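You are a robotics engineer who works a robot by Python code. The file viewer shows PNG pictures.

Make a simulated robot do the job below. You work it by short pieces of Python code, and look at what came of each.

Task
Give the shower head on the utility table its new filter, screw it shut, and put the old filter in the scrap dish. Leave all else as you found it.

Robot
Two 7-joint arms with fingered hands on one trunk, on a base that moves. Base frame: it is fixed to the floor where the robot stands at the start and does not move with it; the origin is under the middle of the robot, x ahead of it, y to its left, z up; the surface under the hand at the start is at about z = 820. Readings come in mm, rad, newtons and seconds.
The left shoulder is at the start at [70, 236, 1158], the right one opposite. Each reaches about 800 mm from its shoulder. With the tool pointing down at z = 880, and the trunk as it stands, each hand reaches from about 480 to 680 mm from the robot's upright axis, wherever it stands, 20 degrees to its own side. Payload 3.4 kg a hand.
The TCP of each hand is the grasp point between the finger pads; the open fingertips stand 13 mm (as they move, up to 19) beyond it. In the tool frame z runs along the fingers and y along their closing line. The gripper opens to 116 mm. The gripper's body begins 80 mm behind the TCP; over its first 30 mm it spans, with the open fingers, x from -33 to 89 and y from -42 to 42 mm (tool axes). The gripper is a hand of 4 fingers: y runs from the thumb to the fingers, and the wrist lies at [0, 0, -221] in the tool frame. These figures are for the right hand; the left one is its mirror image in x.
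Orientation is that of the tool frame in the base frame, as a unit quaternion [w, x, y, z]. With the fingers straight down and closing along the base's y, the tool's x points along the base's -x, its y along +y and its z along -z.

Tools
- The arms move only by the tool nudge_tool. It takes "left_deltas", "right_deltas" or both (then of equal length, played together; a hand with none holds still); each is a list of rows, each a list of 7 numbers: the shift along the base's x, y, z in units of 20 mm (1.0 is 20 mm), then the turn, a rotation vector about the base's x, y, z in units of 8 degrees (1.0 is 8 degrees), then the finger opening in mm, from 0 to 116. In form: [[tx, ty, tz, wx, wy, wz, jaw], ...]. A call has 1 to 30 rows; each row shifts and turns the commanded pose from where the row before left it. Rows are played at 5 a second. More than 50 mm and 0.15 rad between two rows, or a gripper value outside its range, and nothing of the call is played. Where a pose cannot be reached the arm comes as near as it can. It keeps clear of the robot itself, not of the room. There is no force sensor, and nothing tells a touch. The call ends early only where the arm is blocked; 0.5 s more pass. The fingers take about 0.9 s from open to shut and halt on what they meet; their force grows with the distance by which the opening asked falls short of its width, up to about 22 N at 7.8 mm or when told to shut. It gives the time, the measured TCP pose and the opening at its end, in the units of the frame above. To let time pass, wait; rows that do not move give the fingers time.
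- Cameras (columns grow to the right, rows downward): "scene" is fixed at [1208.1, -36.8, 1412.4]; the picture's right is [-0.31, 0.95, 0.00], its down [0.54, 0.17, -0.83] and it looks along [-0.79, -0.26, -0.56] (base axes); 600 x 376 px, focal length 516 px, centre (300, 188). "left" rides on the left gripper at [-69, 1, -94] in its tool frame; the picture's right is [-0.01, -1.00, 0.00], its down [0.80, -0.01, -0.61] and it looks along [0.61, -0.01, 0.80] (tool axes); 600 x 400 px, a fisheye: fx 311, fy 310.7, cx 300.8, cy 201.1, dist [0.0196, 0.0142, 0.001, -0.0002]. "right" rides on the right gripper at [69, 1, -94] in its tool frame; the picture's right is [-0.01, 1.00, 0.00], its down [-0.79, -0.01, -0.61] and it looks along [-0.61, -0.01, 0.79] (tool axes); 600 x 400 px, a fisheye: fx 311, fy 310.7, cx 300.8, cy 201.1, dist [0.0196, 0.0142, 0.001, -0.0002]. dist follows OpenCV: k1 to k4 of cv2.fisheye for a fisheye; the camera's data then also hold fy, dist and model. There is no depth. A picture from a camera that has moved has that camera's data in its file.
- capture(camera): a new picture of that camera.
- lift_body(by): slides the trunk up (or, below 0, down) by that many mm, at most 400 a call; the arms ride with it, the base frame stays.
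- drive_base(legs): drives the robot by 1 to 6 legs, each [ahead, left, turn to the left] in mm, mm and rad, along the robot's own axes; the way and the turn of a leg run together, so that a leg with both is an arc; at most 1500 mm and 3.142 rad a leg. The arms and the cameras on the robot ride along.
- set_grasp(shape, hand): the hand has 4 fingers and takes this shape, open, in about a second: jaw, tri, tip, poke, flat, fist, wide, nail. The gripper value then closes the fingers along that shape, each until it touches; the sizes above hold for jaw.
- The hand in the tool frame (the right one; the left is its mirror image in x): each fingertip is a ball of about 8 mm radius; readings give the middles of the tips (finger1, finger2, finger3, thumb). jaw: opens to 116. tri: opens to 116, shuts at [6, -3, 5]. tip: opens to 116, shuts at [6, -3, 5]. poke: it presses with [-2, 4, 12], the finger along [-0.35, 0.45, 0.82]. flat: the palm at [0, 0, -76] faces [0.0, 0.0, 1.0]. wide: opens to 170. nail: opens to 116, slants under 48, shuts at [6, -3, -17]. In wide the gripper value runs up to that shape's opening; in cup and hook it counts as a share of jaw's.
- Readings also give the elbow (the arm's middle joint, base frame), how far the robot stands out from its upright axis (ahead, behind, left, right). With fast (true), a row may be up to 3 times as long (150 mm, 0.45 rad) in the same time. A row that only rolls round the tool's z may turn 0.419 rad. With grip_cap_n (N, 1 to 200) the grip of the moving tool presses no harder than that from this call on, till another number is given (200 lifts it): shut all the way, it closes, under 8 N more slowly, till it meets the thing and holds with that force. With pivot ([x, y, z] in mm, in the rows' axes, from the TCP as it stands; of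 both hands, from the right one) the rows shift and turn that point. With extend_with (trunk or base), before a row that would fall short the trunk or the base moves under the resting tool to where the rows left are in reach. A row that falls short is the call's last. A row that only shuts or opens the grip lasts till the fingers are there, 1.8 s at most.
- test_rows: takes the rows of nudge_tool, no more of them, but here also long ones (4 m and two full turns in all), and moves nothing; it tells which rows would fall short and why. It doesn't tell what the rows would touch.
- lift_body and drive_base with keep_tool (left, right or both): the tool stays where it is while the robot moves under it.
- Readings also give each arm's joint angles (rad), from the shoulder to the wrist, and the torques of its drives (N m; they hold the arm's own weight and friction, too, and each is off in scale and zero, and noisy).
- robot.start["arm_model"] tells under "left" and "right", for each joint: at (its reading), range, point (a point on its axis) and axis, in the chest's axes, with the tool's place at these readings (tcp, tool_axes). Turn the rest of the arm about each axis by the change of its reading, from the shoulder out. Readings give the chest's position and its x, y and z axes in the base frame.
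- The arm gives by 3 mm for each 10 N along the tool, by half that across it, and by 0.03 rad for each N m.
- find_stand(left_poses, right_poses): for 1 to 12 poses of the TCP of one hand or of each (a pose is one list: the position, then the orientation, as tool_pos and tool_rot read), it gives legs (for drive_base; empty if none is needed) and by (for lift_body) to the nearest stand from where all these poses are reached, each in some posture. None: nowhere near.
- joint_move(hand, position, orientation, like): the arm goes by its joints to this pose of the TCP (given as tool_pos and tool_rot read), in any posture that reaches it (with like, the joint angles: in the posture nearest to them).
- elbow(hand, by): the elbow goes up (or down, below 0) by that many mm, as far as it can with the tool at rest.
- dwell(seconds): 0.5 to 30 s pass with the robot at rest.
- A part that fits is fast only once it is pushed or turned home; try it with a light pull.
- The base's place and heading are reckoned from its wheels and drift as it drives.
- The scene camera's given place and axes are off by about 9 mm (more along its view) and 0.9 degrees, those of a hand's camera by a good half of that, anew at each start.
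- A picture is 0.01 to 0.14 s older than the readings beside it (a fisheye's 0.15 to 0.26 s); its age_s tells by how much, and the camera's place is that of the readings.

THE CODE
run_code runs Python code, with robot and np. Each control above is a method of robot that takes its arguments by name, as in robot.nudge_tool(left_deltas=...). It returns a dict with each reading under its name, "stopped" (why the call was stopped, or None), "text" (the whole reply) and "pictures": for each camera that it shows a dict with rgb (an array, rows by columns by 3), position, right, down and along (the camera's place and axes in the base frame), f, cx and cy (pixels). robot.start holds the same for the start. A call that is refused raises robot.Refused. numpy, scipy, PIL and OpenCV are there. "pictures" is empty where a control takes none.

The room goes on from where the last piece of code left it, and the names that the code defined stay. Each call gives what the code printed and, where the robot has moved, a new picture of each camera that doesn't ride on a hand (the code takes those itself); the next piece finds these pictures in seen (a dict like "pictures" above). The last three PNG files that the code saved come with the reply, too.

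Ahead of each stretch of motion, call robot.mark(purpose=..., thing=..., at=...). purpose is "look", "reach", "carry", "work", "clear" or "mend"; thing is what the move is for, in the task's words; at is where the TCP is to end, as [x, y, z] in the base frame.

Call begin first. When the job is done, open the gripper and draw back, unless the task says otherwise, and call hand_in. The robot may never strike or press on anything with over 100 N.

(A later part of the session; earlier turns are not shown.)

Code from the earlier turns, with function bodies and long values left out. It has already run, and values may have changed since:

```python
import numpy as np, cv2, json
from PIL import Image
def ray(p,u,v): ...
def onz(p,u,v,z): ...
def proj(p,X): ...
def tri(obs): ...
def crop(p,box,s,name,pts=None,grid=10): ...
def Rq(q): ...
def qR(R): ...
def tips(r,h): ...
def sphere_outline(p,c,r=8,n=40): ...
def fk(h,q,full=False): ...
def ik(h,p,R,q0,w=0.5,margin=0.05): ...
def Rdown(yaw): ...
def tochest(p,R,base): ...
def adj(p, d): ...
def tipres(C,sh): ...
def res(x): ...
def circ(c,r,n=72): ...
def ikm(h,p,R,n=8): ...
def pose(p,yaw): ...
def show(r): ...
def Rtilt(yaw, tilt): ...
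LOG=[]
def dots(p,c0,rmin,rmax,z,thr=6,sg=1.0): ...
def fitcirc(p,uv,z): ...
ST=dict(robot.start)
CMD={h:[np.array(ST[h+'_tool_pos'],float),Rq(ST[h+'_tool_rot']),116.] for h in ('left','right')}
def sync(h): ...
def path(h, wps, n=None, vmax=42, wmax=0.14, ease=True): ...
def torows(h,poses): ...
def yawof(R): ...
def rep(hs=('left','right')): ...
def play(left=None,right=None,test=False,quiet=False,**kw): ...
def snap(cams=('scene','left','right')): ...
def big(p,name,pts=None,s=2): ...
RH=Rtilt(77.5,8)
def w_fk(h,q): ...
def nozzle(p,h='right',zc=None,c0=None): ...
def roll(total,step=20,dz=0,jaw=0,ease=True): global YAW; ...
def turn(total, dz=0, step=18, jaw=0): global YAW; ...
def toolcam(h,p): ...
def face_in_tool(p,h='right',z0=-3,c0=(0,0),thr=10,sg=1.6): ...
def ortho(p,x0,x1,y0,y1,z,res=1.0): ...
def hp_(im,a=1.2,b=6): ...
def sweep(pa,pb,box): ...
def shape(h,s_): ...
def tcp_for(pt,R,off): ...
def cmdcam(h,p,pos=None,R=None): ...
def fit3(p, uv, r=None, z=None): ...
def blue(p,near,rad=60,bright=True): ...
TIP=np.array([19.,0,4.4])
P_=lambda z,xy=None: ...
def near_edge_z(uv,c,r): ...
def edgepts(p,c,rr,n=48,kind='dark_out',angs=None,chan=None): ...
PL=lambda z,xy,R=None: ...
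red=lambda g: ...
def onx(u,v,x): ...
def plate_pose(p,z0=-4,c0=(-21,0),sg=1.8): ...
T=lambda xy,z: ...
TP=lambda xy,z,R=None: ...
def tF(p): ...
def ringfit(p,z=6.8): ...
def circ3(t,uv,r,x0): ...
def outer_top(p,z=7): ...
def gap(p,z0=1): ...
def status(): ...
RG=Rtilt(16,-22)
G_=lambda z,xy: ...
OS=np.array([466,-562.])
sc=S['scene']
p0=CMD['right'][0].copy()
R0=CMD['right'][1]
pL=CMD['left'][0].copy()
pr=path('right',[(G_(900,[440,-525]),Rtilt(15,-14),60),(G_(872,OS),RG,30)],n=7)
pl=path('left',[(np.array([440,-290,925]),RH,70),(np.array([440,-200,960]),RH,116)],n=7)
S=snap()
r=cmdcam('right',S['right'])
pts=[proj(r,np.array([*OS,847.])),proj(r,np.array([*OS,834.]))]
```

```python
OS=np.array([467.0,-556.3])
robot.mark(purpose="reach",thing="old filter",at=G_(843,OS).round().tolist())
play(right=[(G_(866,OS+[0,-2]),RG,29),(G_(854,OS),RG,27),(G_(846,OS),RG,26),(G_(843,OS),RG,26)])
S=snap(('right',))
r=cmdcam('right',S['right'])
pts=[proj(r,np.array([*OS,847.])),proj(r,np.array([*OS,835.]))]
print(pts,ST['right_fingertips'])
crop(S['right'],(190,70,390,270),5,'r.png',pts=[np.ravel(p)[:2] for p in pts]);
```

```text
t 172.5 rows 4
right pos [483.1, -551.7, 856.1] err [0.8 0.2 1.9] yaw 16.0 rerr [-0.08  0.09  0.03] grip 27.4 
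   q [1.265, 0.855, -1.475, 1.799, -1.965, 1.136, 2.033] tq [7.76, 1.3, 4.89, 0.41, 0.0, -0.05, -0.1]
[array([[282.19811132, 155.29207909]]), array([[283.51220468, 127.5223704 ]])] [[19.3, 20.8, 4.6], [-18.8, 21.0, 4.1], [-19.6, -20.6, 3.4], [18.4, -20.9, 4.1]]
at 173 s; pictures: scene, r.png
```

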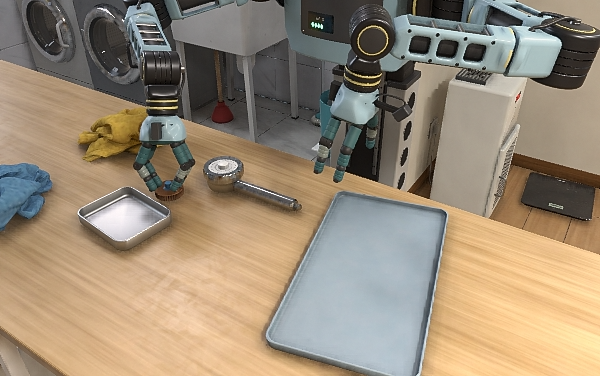

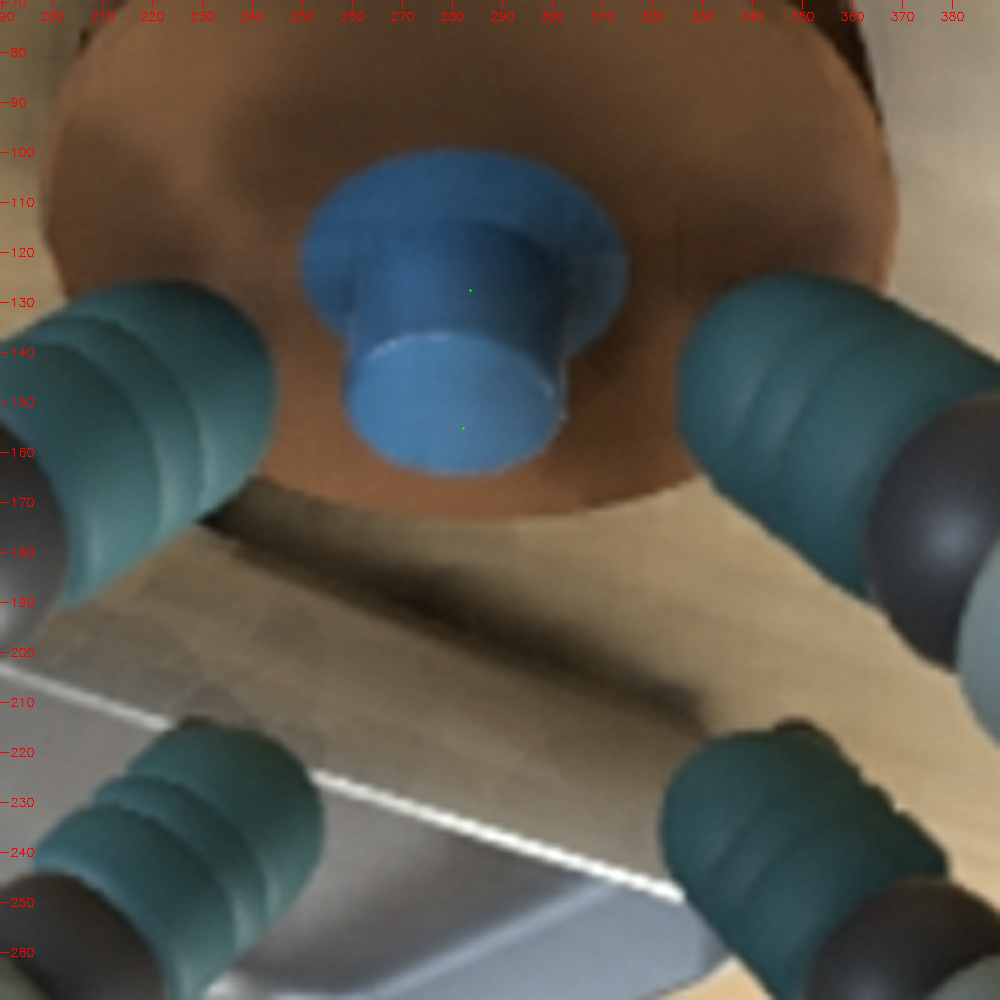

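```python
for dz in (0,-1,-2,-3):
    a,b=onz(r,198.5,111,834+dz),onz(r,369,111,834+dz);c,d=onz(r,258.7,150,847+dz),onz(r,302.5,150,847+dz)
    print(dz,'disc w %.1f'%np.linalg.norm(a-b),'top w %.1f'%np.linalg.norm(c-d),'top',onz(r,280.6,150.3,847+dz).round(1),'flange',onz(r,282.5,122.5,835+dz).round(1),'far edge',onz(r,283,173.5,834+dz).round(1))
print(np.linalg.norm([471.4-455.2,583.8-529.5]),np.linalg.norm([3.7,13.1]))
print([ (CMD['right'][0]+RG.apply(t)).round(1) for t in ST['right_fingertips']])
```

```text
0 disc w 55.2 top w 13.3 top [ 464.8 -557.3  847. ] flange [ 464.8 -557.2  835. ] far edge [ 494.  -550.3  834. ]
-1 disc w 56.0 top w 13.5 top [ 466.  -557.1  846. ] flange [ 465.8 -557.   834. ] far edge [ 495.3 -550.   833. ]
-2 disc w 56.7 top w 13.7 top [ 467.1 -556.9  845. ] flange [ 466.7 -556.8  833. ] far edge [ 496.7 -549.8  832. ]
-3 disc w 57.5 top w 13.9 top [ 468.3 -556.6  844. ] flange [ 467.7 -556.6  832. ] far edge [ 498.1 -549.5  831. ]
56.665068604917394 13.612494260788505
[array([ 461.1, -536.4,  842.7]), array([ 494.8, -526.5,  857.4]), array([ 506.7, -566.3,  858.4]), array([ 473.2, -576.3,  843.5])]
at 173 s; pictures: none, as the robot has not moved
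```

```python
OS=np.array([466.8,-557.2])
play(right=[(G_(841.5,OS),RG,22),(G_(841.5,OS),RG,0)],grip_cap_n=10)
S=snap(('right',));print(ST['right_fingertips'])
crop(S['right'],(190,70,390,270),5,'r.png');
```

```text
t 173.5 rows 2
right pos [482.5, -554.6, 855.2] err [ 0.4 -1.8  2.5] yaw 16.0 rerr [-0.08  0.09  0.03] grip 17.2 
   q [1.262, 0.853, -1.475, 1.794, -1.967, 1.133, 2.032] tq [8.25, 1.48, 4.84, 0.17, -0.11, 0.04, -0.11]
[[18.6, 11.8, 2.1], [-19.4, 5.9, 1.7], [-18.8, -6.7, 0.8], [17.6, -12.7, 3.1]]
at 174 s; pictures: scene, r.png
```

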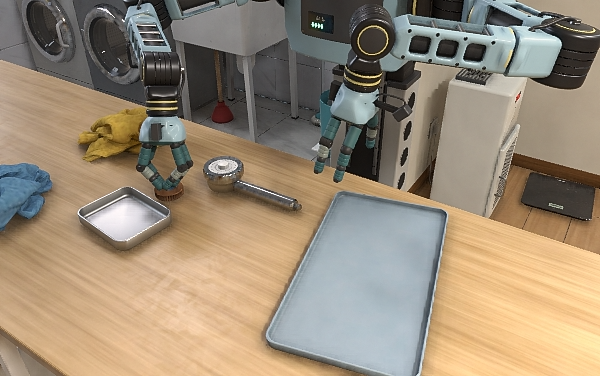

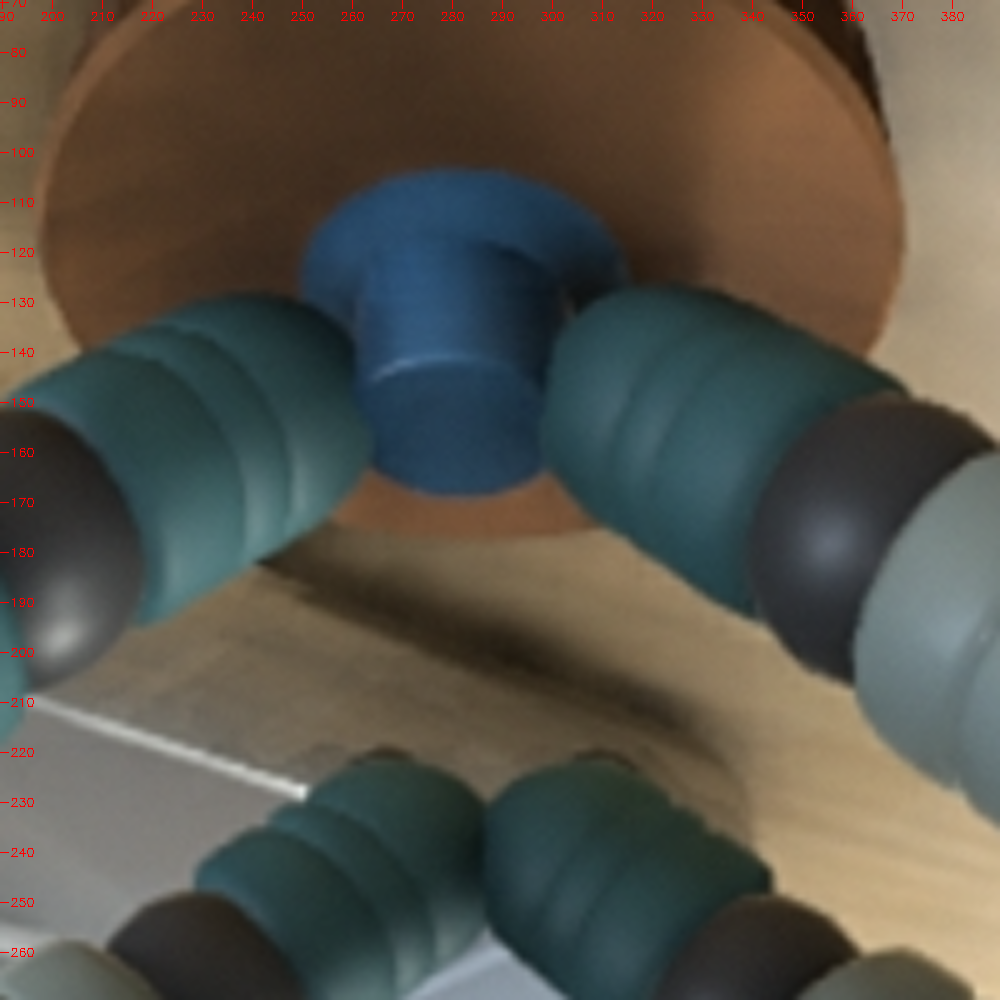

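```python
last=None;ims=[]
for i,(c,p,st) in enumerate(LOG):
    if c=='right' and 69<st['time']<85:
        print(i,st['time'],st['right_tool_pos'],st['right_grip_width'],st['right_fingertips'][0],st['right_fingertips'][3])
        ims.append(p['rgb'][70:250,190:390])
ims.append(S['right']['rgb'][70:250,190:390])
ims=ims[-6:]
while len(ims)<6: ims.append(ims[-1]*0)
Image.fromarray(np.vstack([np.hstack(ims[:3]),np.hstack(ims[3:])])).resize((1500,900),Image.BICUBIC).save('cmp.png')
```

```text
Traceback (most recent call last):
  File "code93", line 3, in <module>
    if c=='right' and 69<st['time']<85:
                         ~~^^^^^^^^
KeyError: 'time'
at 174 s; pictures: none, as the robot has not moved
```

```python
last=None;ims=[]
for i,(c,p,st) in enumerate(LOG):
    if c=='right' and 69<st.get('time',0)<85:
        print(i,st['time'],st['right_tool_pos'],st['right_grip_width'],st['right_fingertips'][0],st['right_fingertips'][3])
        if st['right_grip_width']<19: ims.append(p['rgb'][70:250,190:390])
ims=ims[:5]+[S['right']['rgb'][70:250,190:390]]
while len(ims)<6: ims.append(ims[-1]*0)
Image.fromarray(np.vstack([np.hstack(ims[:3]),np.hstack(ims[3:])])).resize((1500,900),Image.BICUBIC).save('cmp.png')
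```

```text
68 69.6 [404.3, -450.0, 885.4] 19.5 [19.5, 16.5, 3.9] [19.0, -16.8, 4.4]
70 71.0 [406.0, -449.0, 869.4] 14.8 [18.8, 15.1, 4.3] [18.7, -14.5, 4.9]
72 71.9 [406.0, -448.6, 869.4] 7.6 [19.3, 13.7, 4.1] [18.3, -15.1, 3.6]
73 73.0 [405.2, -448.7, 875.6] 8.1 [19.4, 12.7, 4.3] [18.2, -12.8, 3.9]
77 74.4 [404.5, -447.3, 909.9] 8.2 [19.4, 12.7, 4.3] [18.2, -12.8, 3.9]
80 79.3 [463.2, -545.5, 855.5] 7.7 [19.0, 11.8, 3.9] [18.4, -11.4, 3.9]
81 80.8 [464.0, -546.3, 854.5] 22.7 [19.4, 13.6, 1.3] [19.0, -16.9, 2.9]
84 82.6 [463.1, -545.6, 907.2] 23.1 [18.6, 21.1, 5.1] [17.7, -20.2, 4.6]
at 174 s; pictures: cmp.png
```

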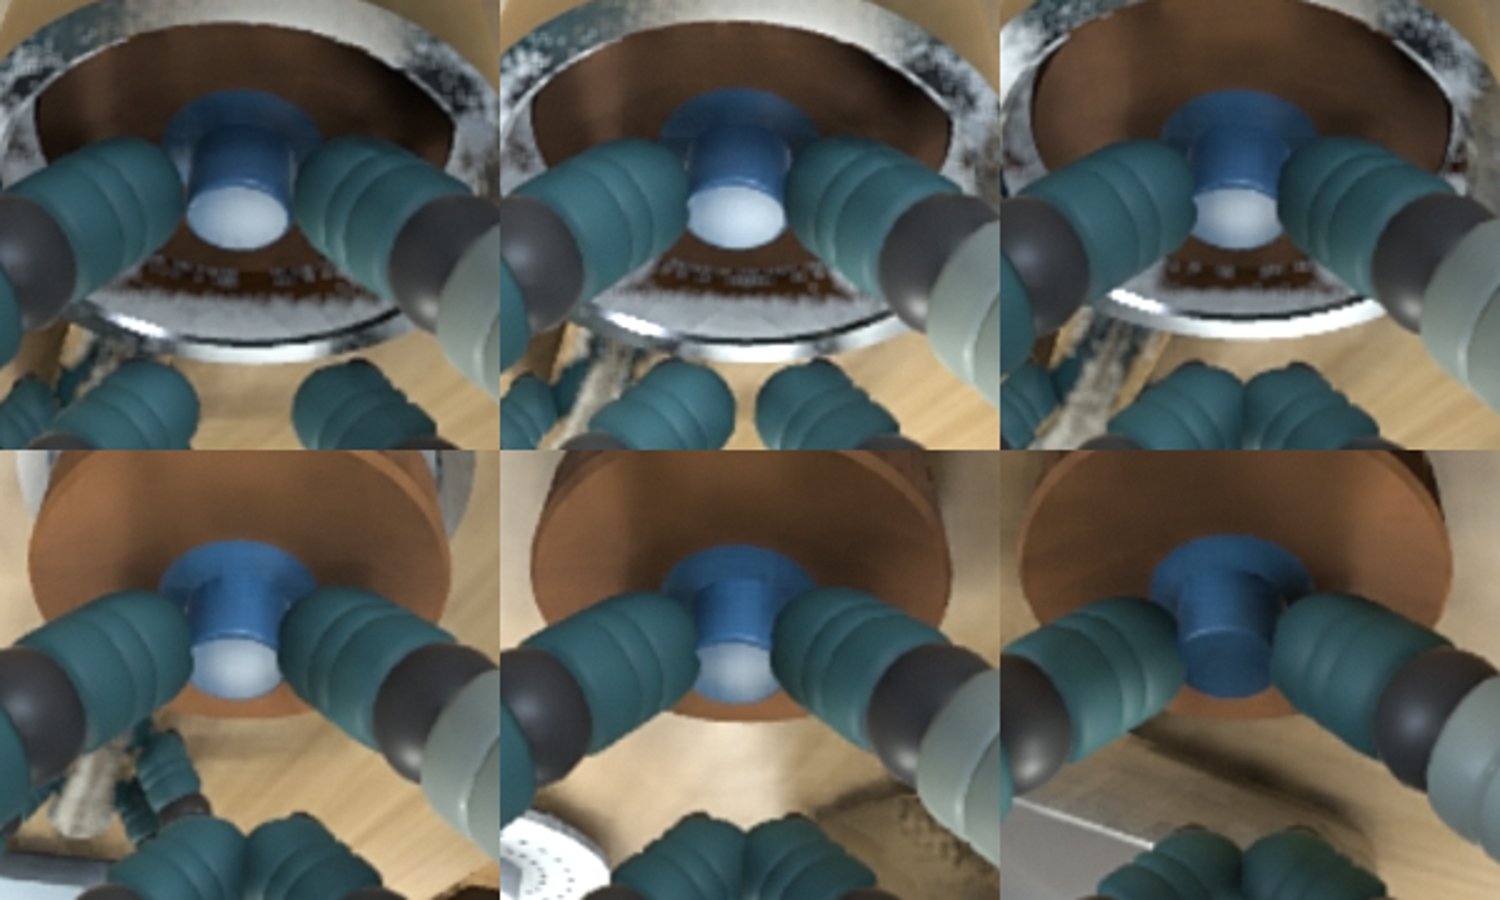

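```python
q=robot.capture(camera='right')
print({k:q[k] for k in q if k.startswith('right_') or k=='time'})
S=snap(('right',))
crop(S['right'],(190,70,390,270),5,'r.png');
```

```text
{}
at 174 s; pictures: r.png
```

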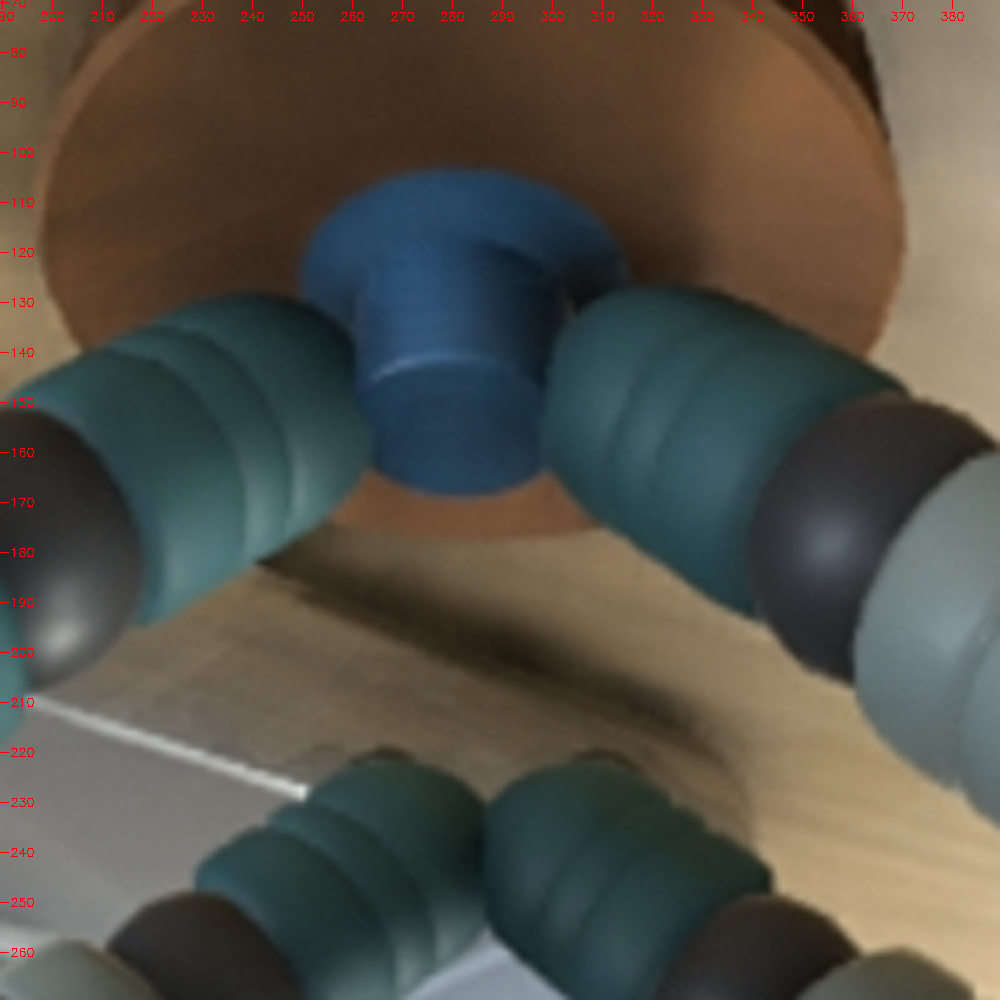

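```python
DS=np.array([574,-582.])
robot.mark(purpose="carry",thing="old filter to the scrap dish",at=G_(846,DS).round().tolist())
play(right=[(G_(846,OS),RG,0),(G_(854,OS),RG,0)],grip_cap_n=10)
S=snap(('right',));print(ST['right_fingertips'])
crop(S['right'],(190,70,390,270),5,'r.png');
```

```text
t 174.5 rows 2
right pos [482.2, -552.8, 865.5] err [ 0.1 -0.   0.3] yaw 16.0 rerr [-0.08  0.09  0.03] grip 14.0 
   q [1.276, 0.86, -1.463, 1.81, -1.953, 1.155, 2.032] tq [10.2, 0.74, 6.56, 0.63, -0.11, -0.29, -0.08]
[[19.2, 12.3, 3.8], [-18.5, 8.3, 1.6], [-19.1, -8.5, 1.7], [18.3, -14.6, 3.5]]
at 175 s; pictures: scene, r.png
```

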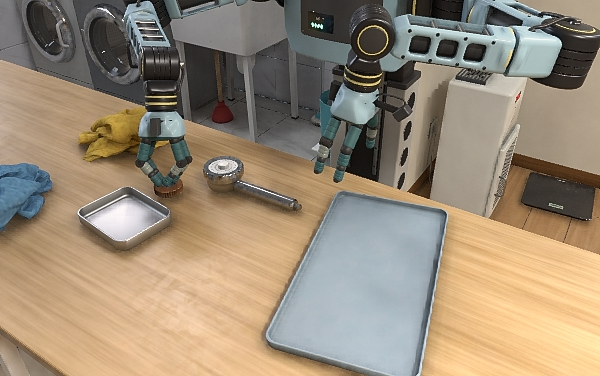

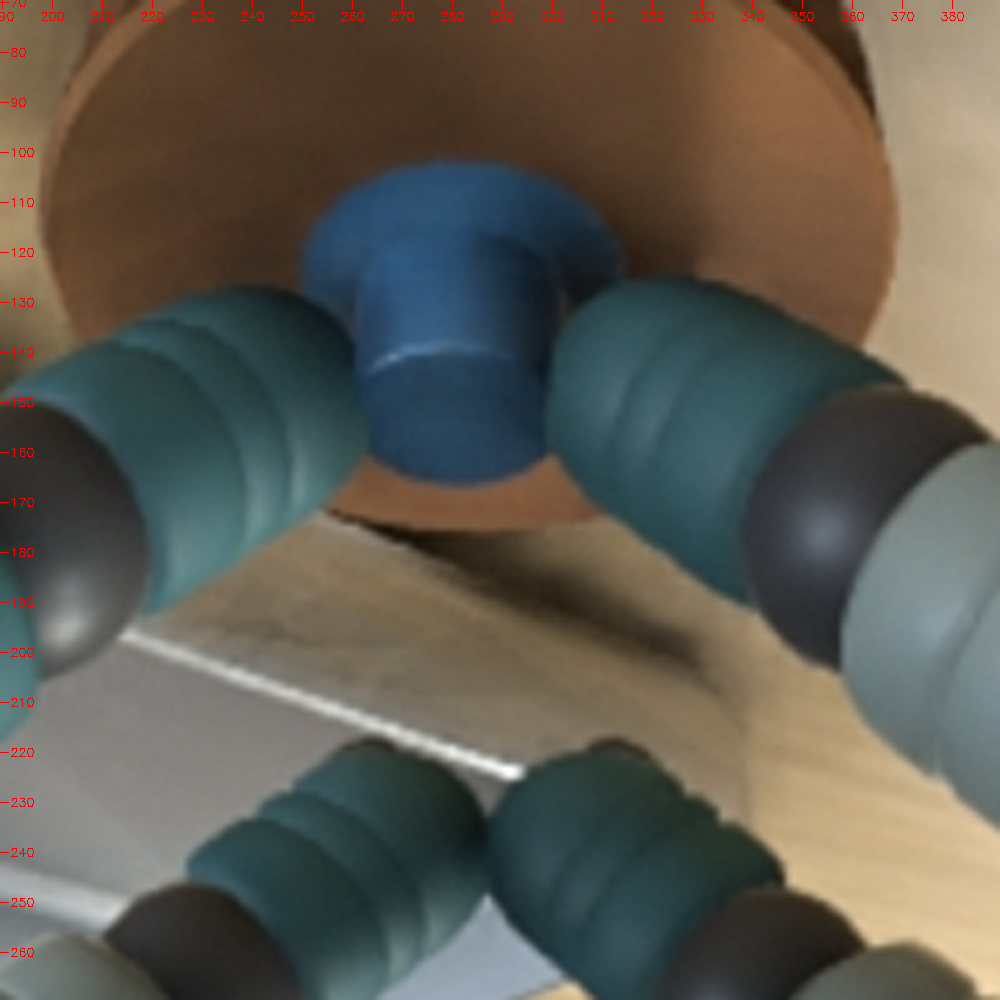

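```python
d=DS-OS
ps=path('right',[(G_(874,OS+0.06*d),RG,0),(G_(884,OS+0.3*d),RG,0),(G_(884,OS+0.8*d),RG,0),(G_(872,OS+0.98*d),RG,0),(G_(854,DS),RG,0)],n=10)
ps+=[(G_(848,DS),RG,0),(G_(845,DS),RG,0)]
print(np.array([p[0]+RG.apply(TIP) for p in ps]).round(0))
play(right=ps,grip_cap_n=10)
S=snap(('scene','right'));print(ST['right_fingertips'])
crop(S['right'],(130,20,450,300),3,'r.png');crop(S['scene'],(60,130,220,260),6,'s.png');
```

```text
[[ 468. -557.  861.]
 [ 473. -559.  874.]
 [ 487. -562.  882.]
 [ 505. -566.  884.]
 [ 522. -570.  884.]
 [ 540. -574.  884.]
 [ 556. -578.  884.]
 [ 571. -581.  873.]
 [ 574. -582.  861.]
 [ 574. -582.  854.]
 [ 574. -582.  848.]
 [ 574. -582.  845.]]
t 177.6 rows 12
right pos [591.2, -576.6, 858.4] err [1.9 1.  2.2] yaw 16.0 rerr [-0.08  0.09  0.03] grip 12.9 
   q [1.306, 0.534, -1.408, 1.18, -1.838, 1.124, 1.691] tq [8.77, 0.32, 2.9, 0.14, 0.18, 0.54, -0.04]
[[18.3, 11.7, 3.5], [-19.1, 6.9, 2.5], [-19.2, -6.0, 2.4], [18.6, -12.9, 4.2]]
at 178 s; pictures: scene, r.png, s.png
```

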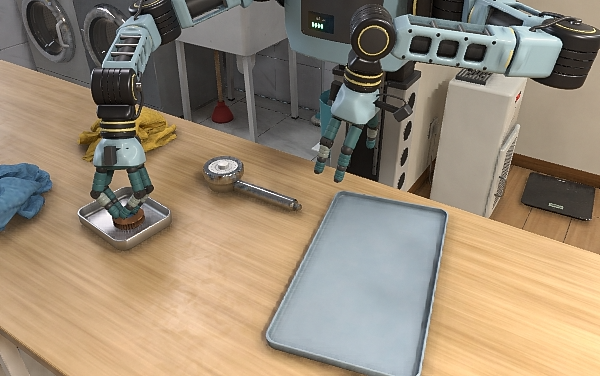

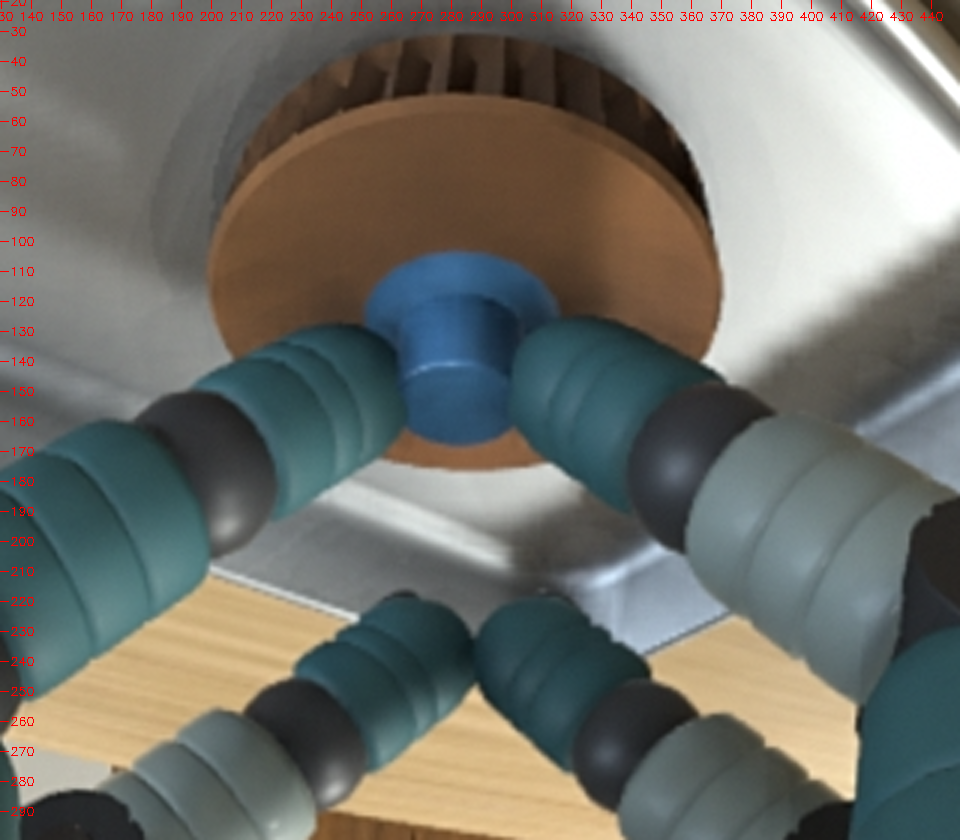

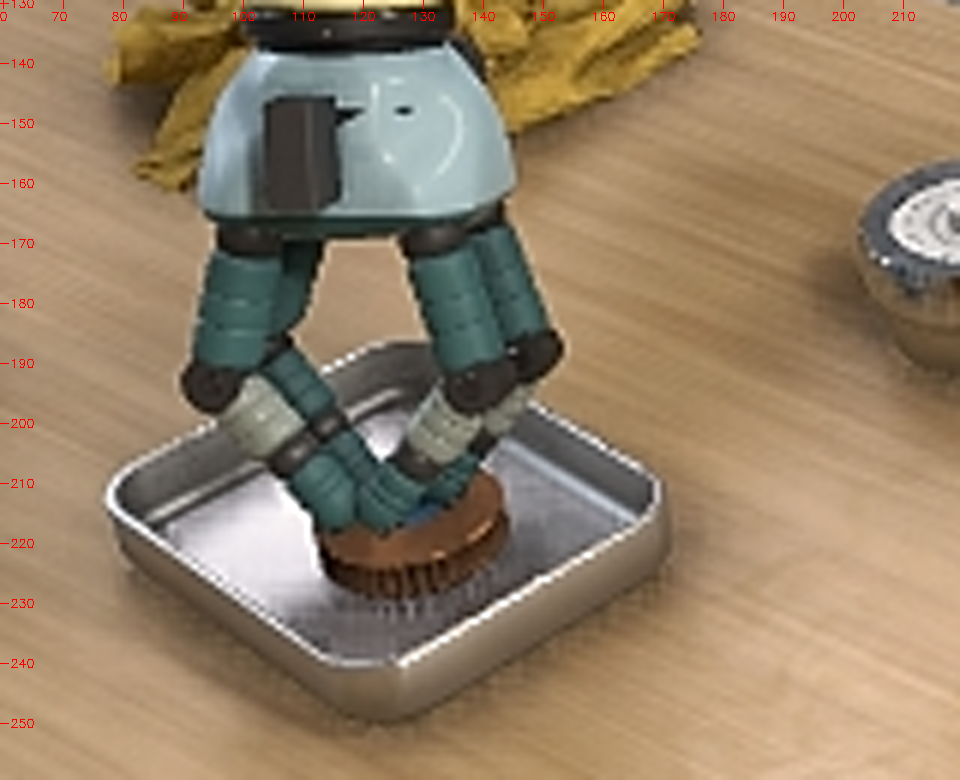

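```python
E=np.array([490,-600,980.])
robot.mark(purpose="clear",thing="old filter in the scrap dish",at=E.tolist())
p=CMD['right'][0].copy()
play(right=[(p,RG,32)],quiet=True,grip_cap_n=200)
ps=[(p+[0,0,6],RG,32),(p+[0,0,22],RG,34)]
ps+=[(p+np.array([0,0,22])+(E-p-[0,0,22])*np.array([a,a,b]),Rtilt(16,-22+12*a),j) for a,b,j in ((0.05,0.27,55),(0.25,0.55,80),(0.55,0.8,104),(0.85,0.95,116),(1,1,116))]
play(right=ps)
S=snap()
crop(S['scene'],(60,110,320,260),4,'s.png')
first=[p for c,p,st in LOG if c=='scene'][0] if any(c=='scene' for c,p,st in LOG) else None
a=robot.start['pictures']['scene']['rgb'];b=S['scene']['rgb']
Image.fromarray(np.vstack([a,b])).resize((1200,1504),Image.BICUBIC).save('cmp.png')
Image.fromarray(np.hstack([S['right']['rgb'],S['left']['rgb']])).resize((1800,600)).save('r.png')
```

```text
t 181.3 rows 7
right pos [491.2, -600.4, 979.1] err [ 1.2 -0.4 -0.9] yaw 16.0 rerr [-0.25 -0.    0.03] grip 115.5 
   q [1.51, 0.773, -1.354, 1.56, -1.665, 1.573, 1.817] tq [11.67, -0.18, 5.91, 0.17, -0.03, -0.09, -0.05]
at 181 s; pictures: scene, s.png, cmp.png, r.png
```

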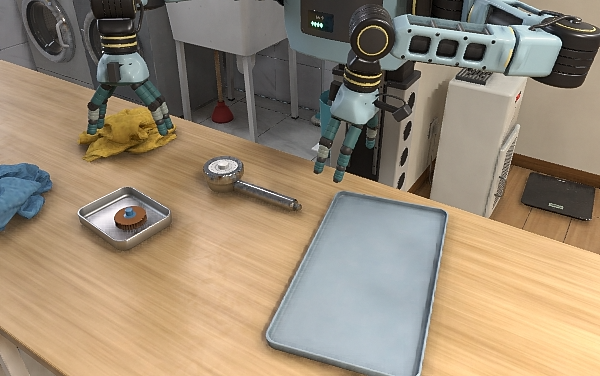

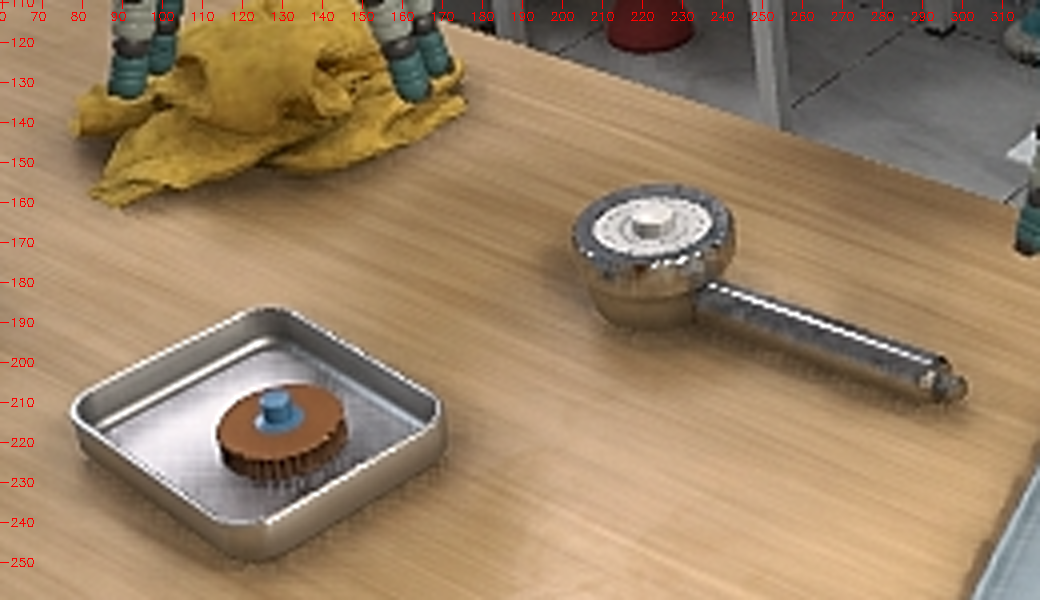

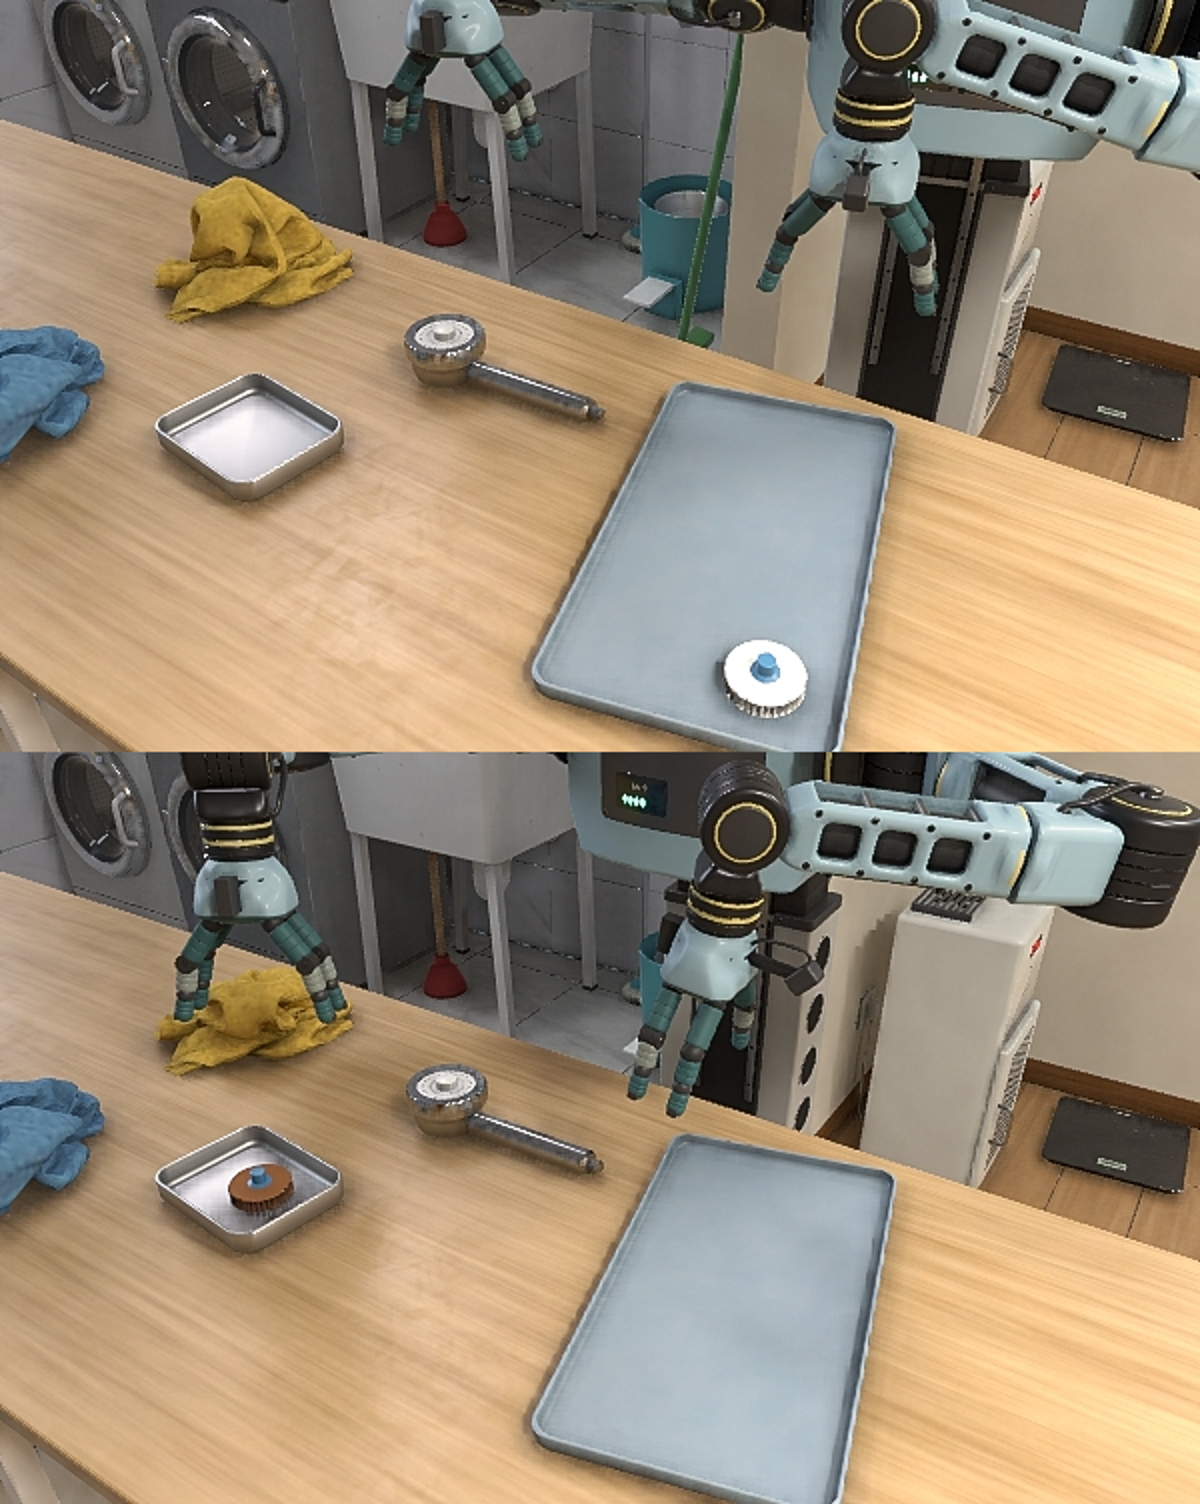

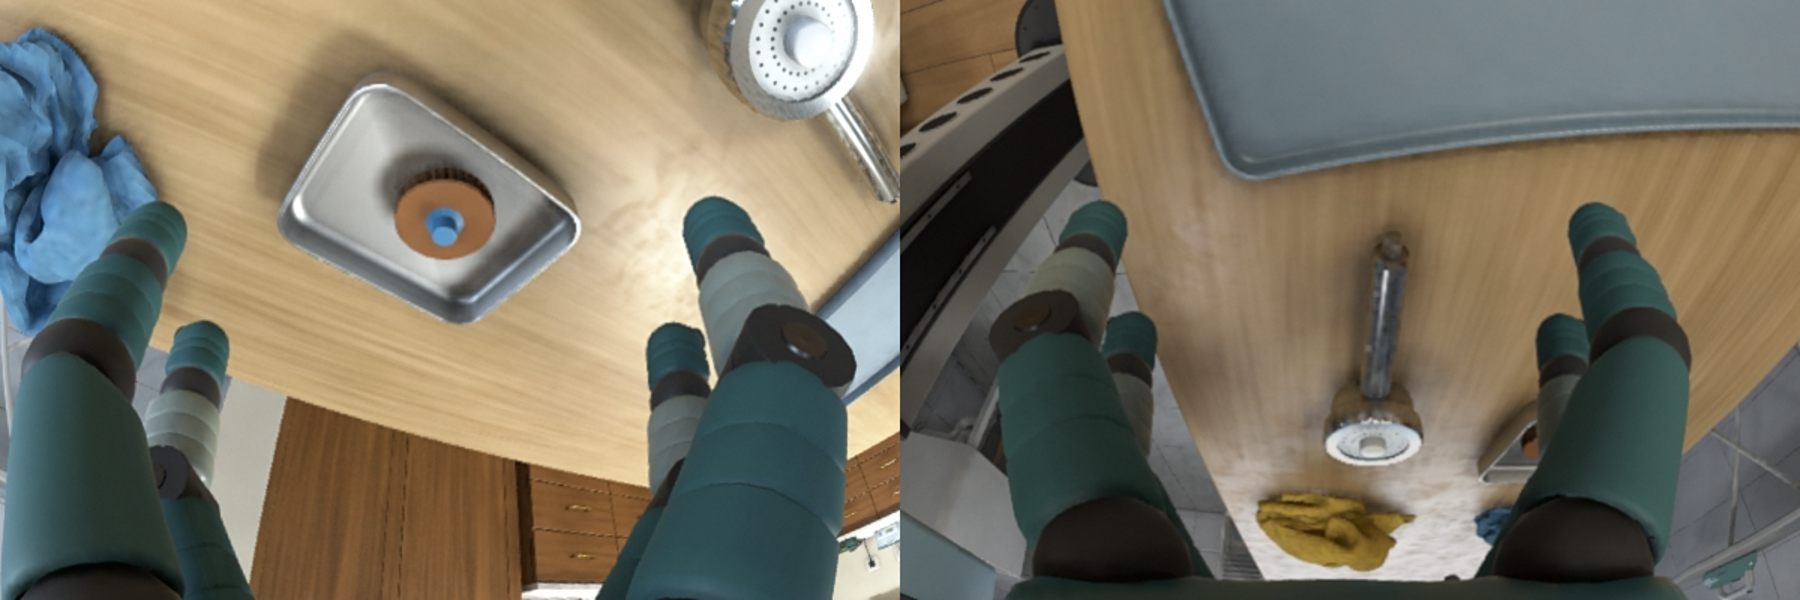

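Request:
hand_in()

```text
Handed in.
```

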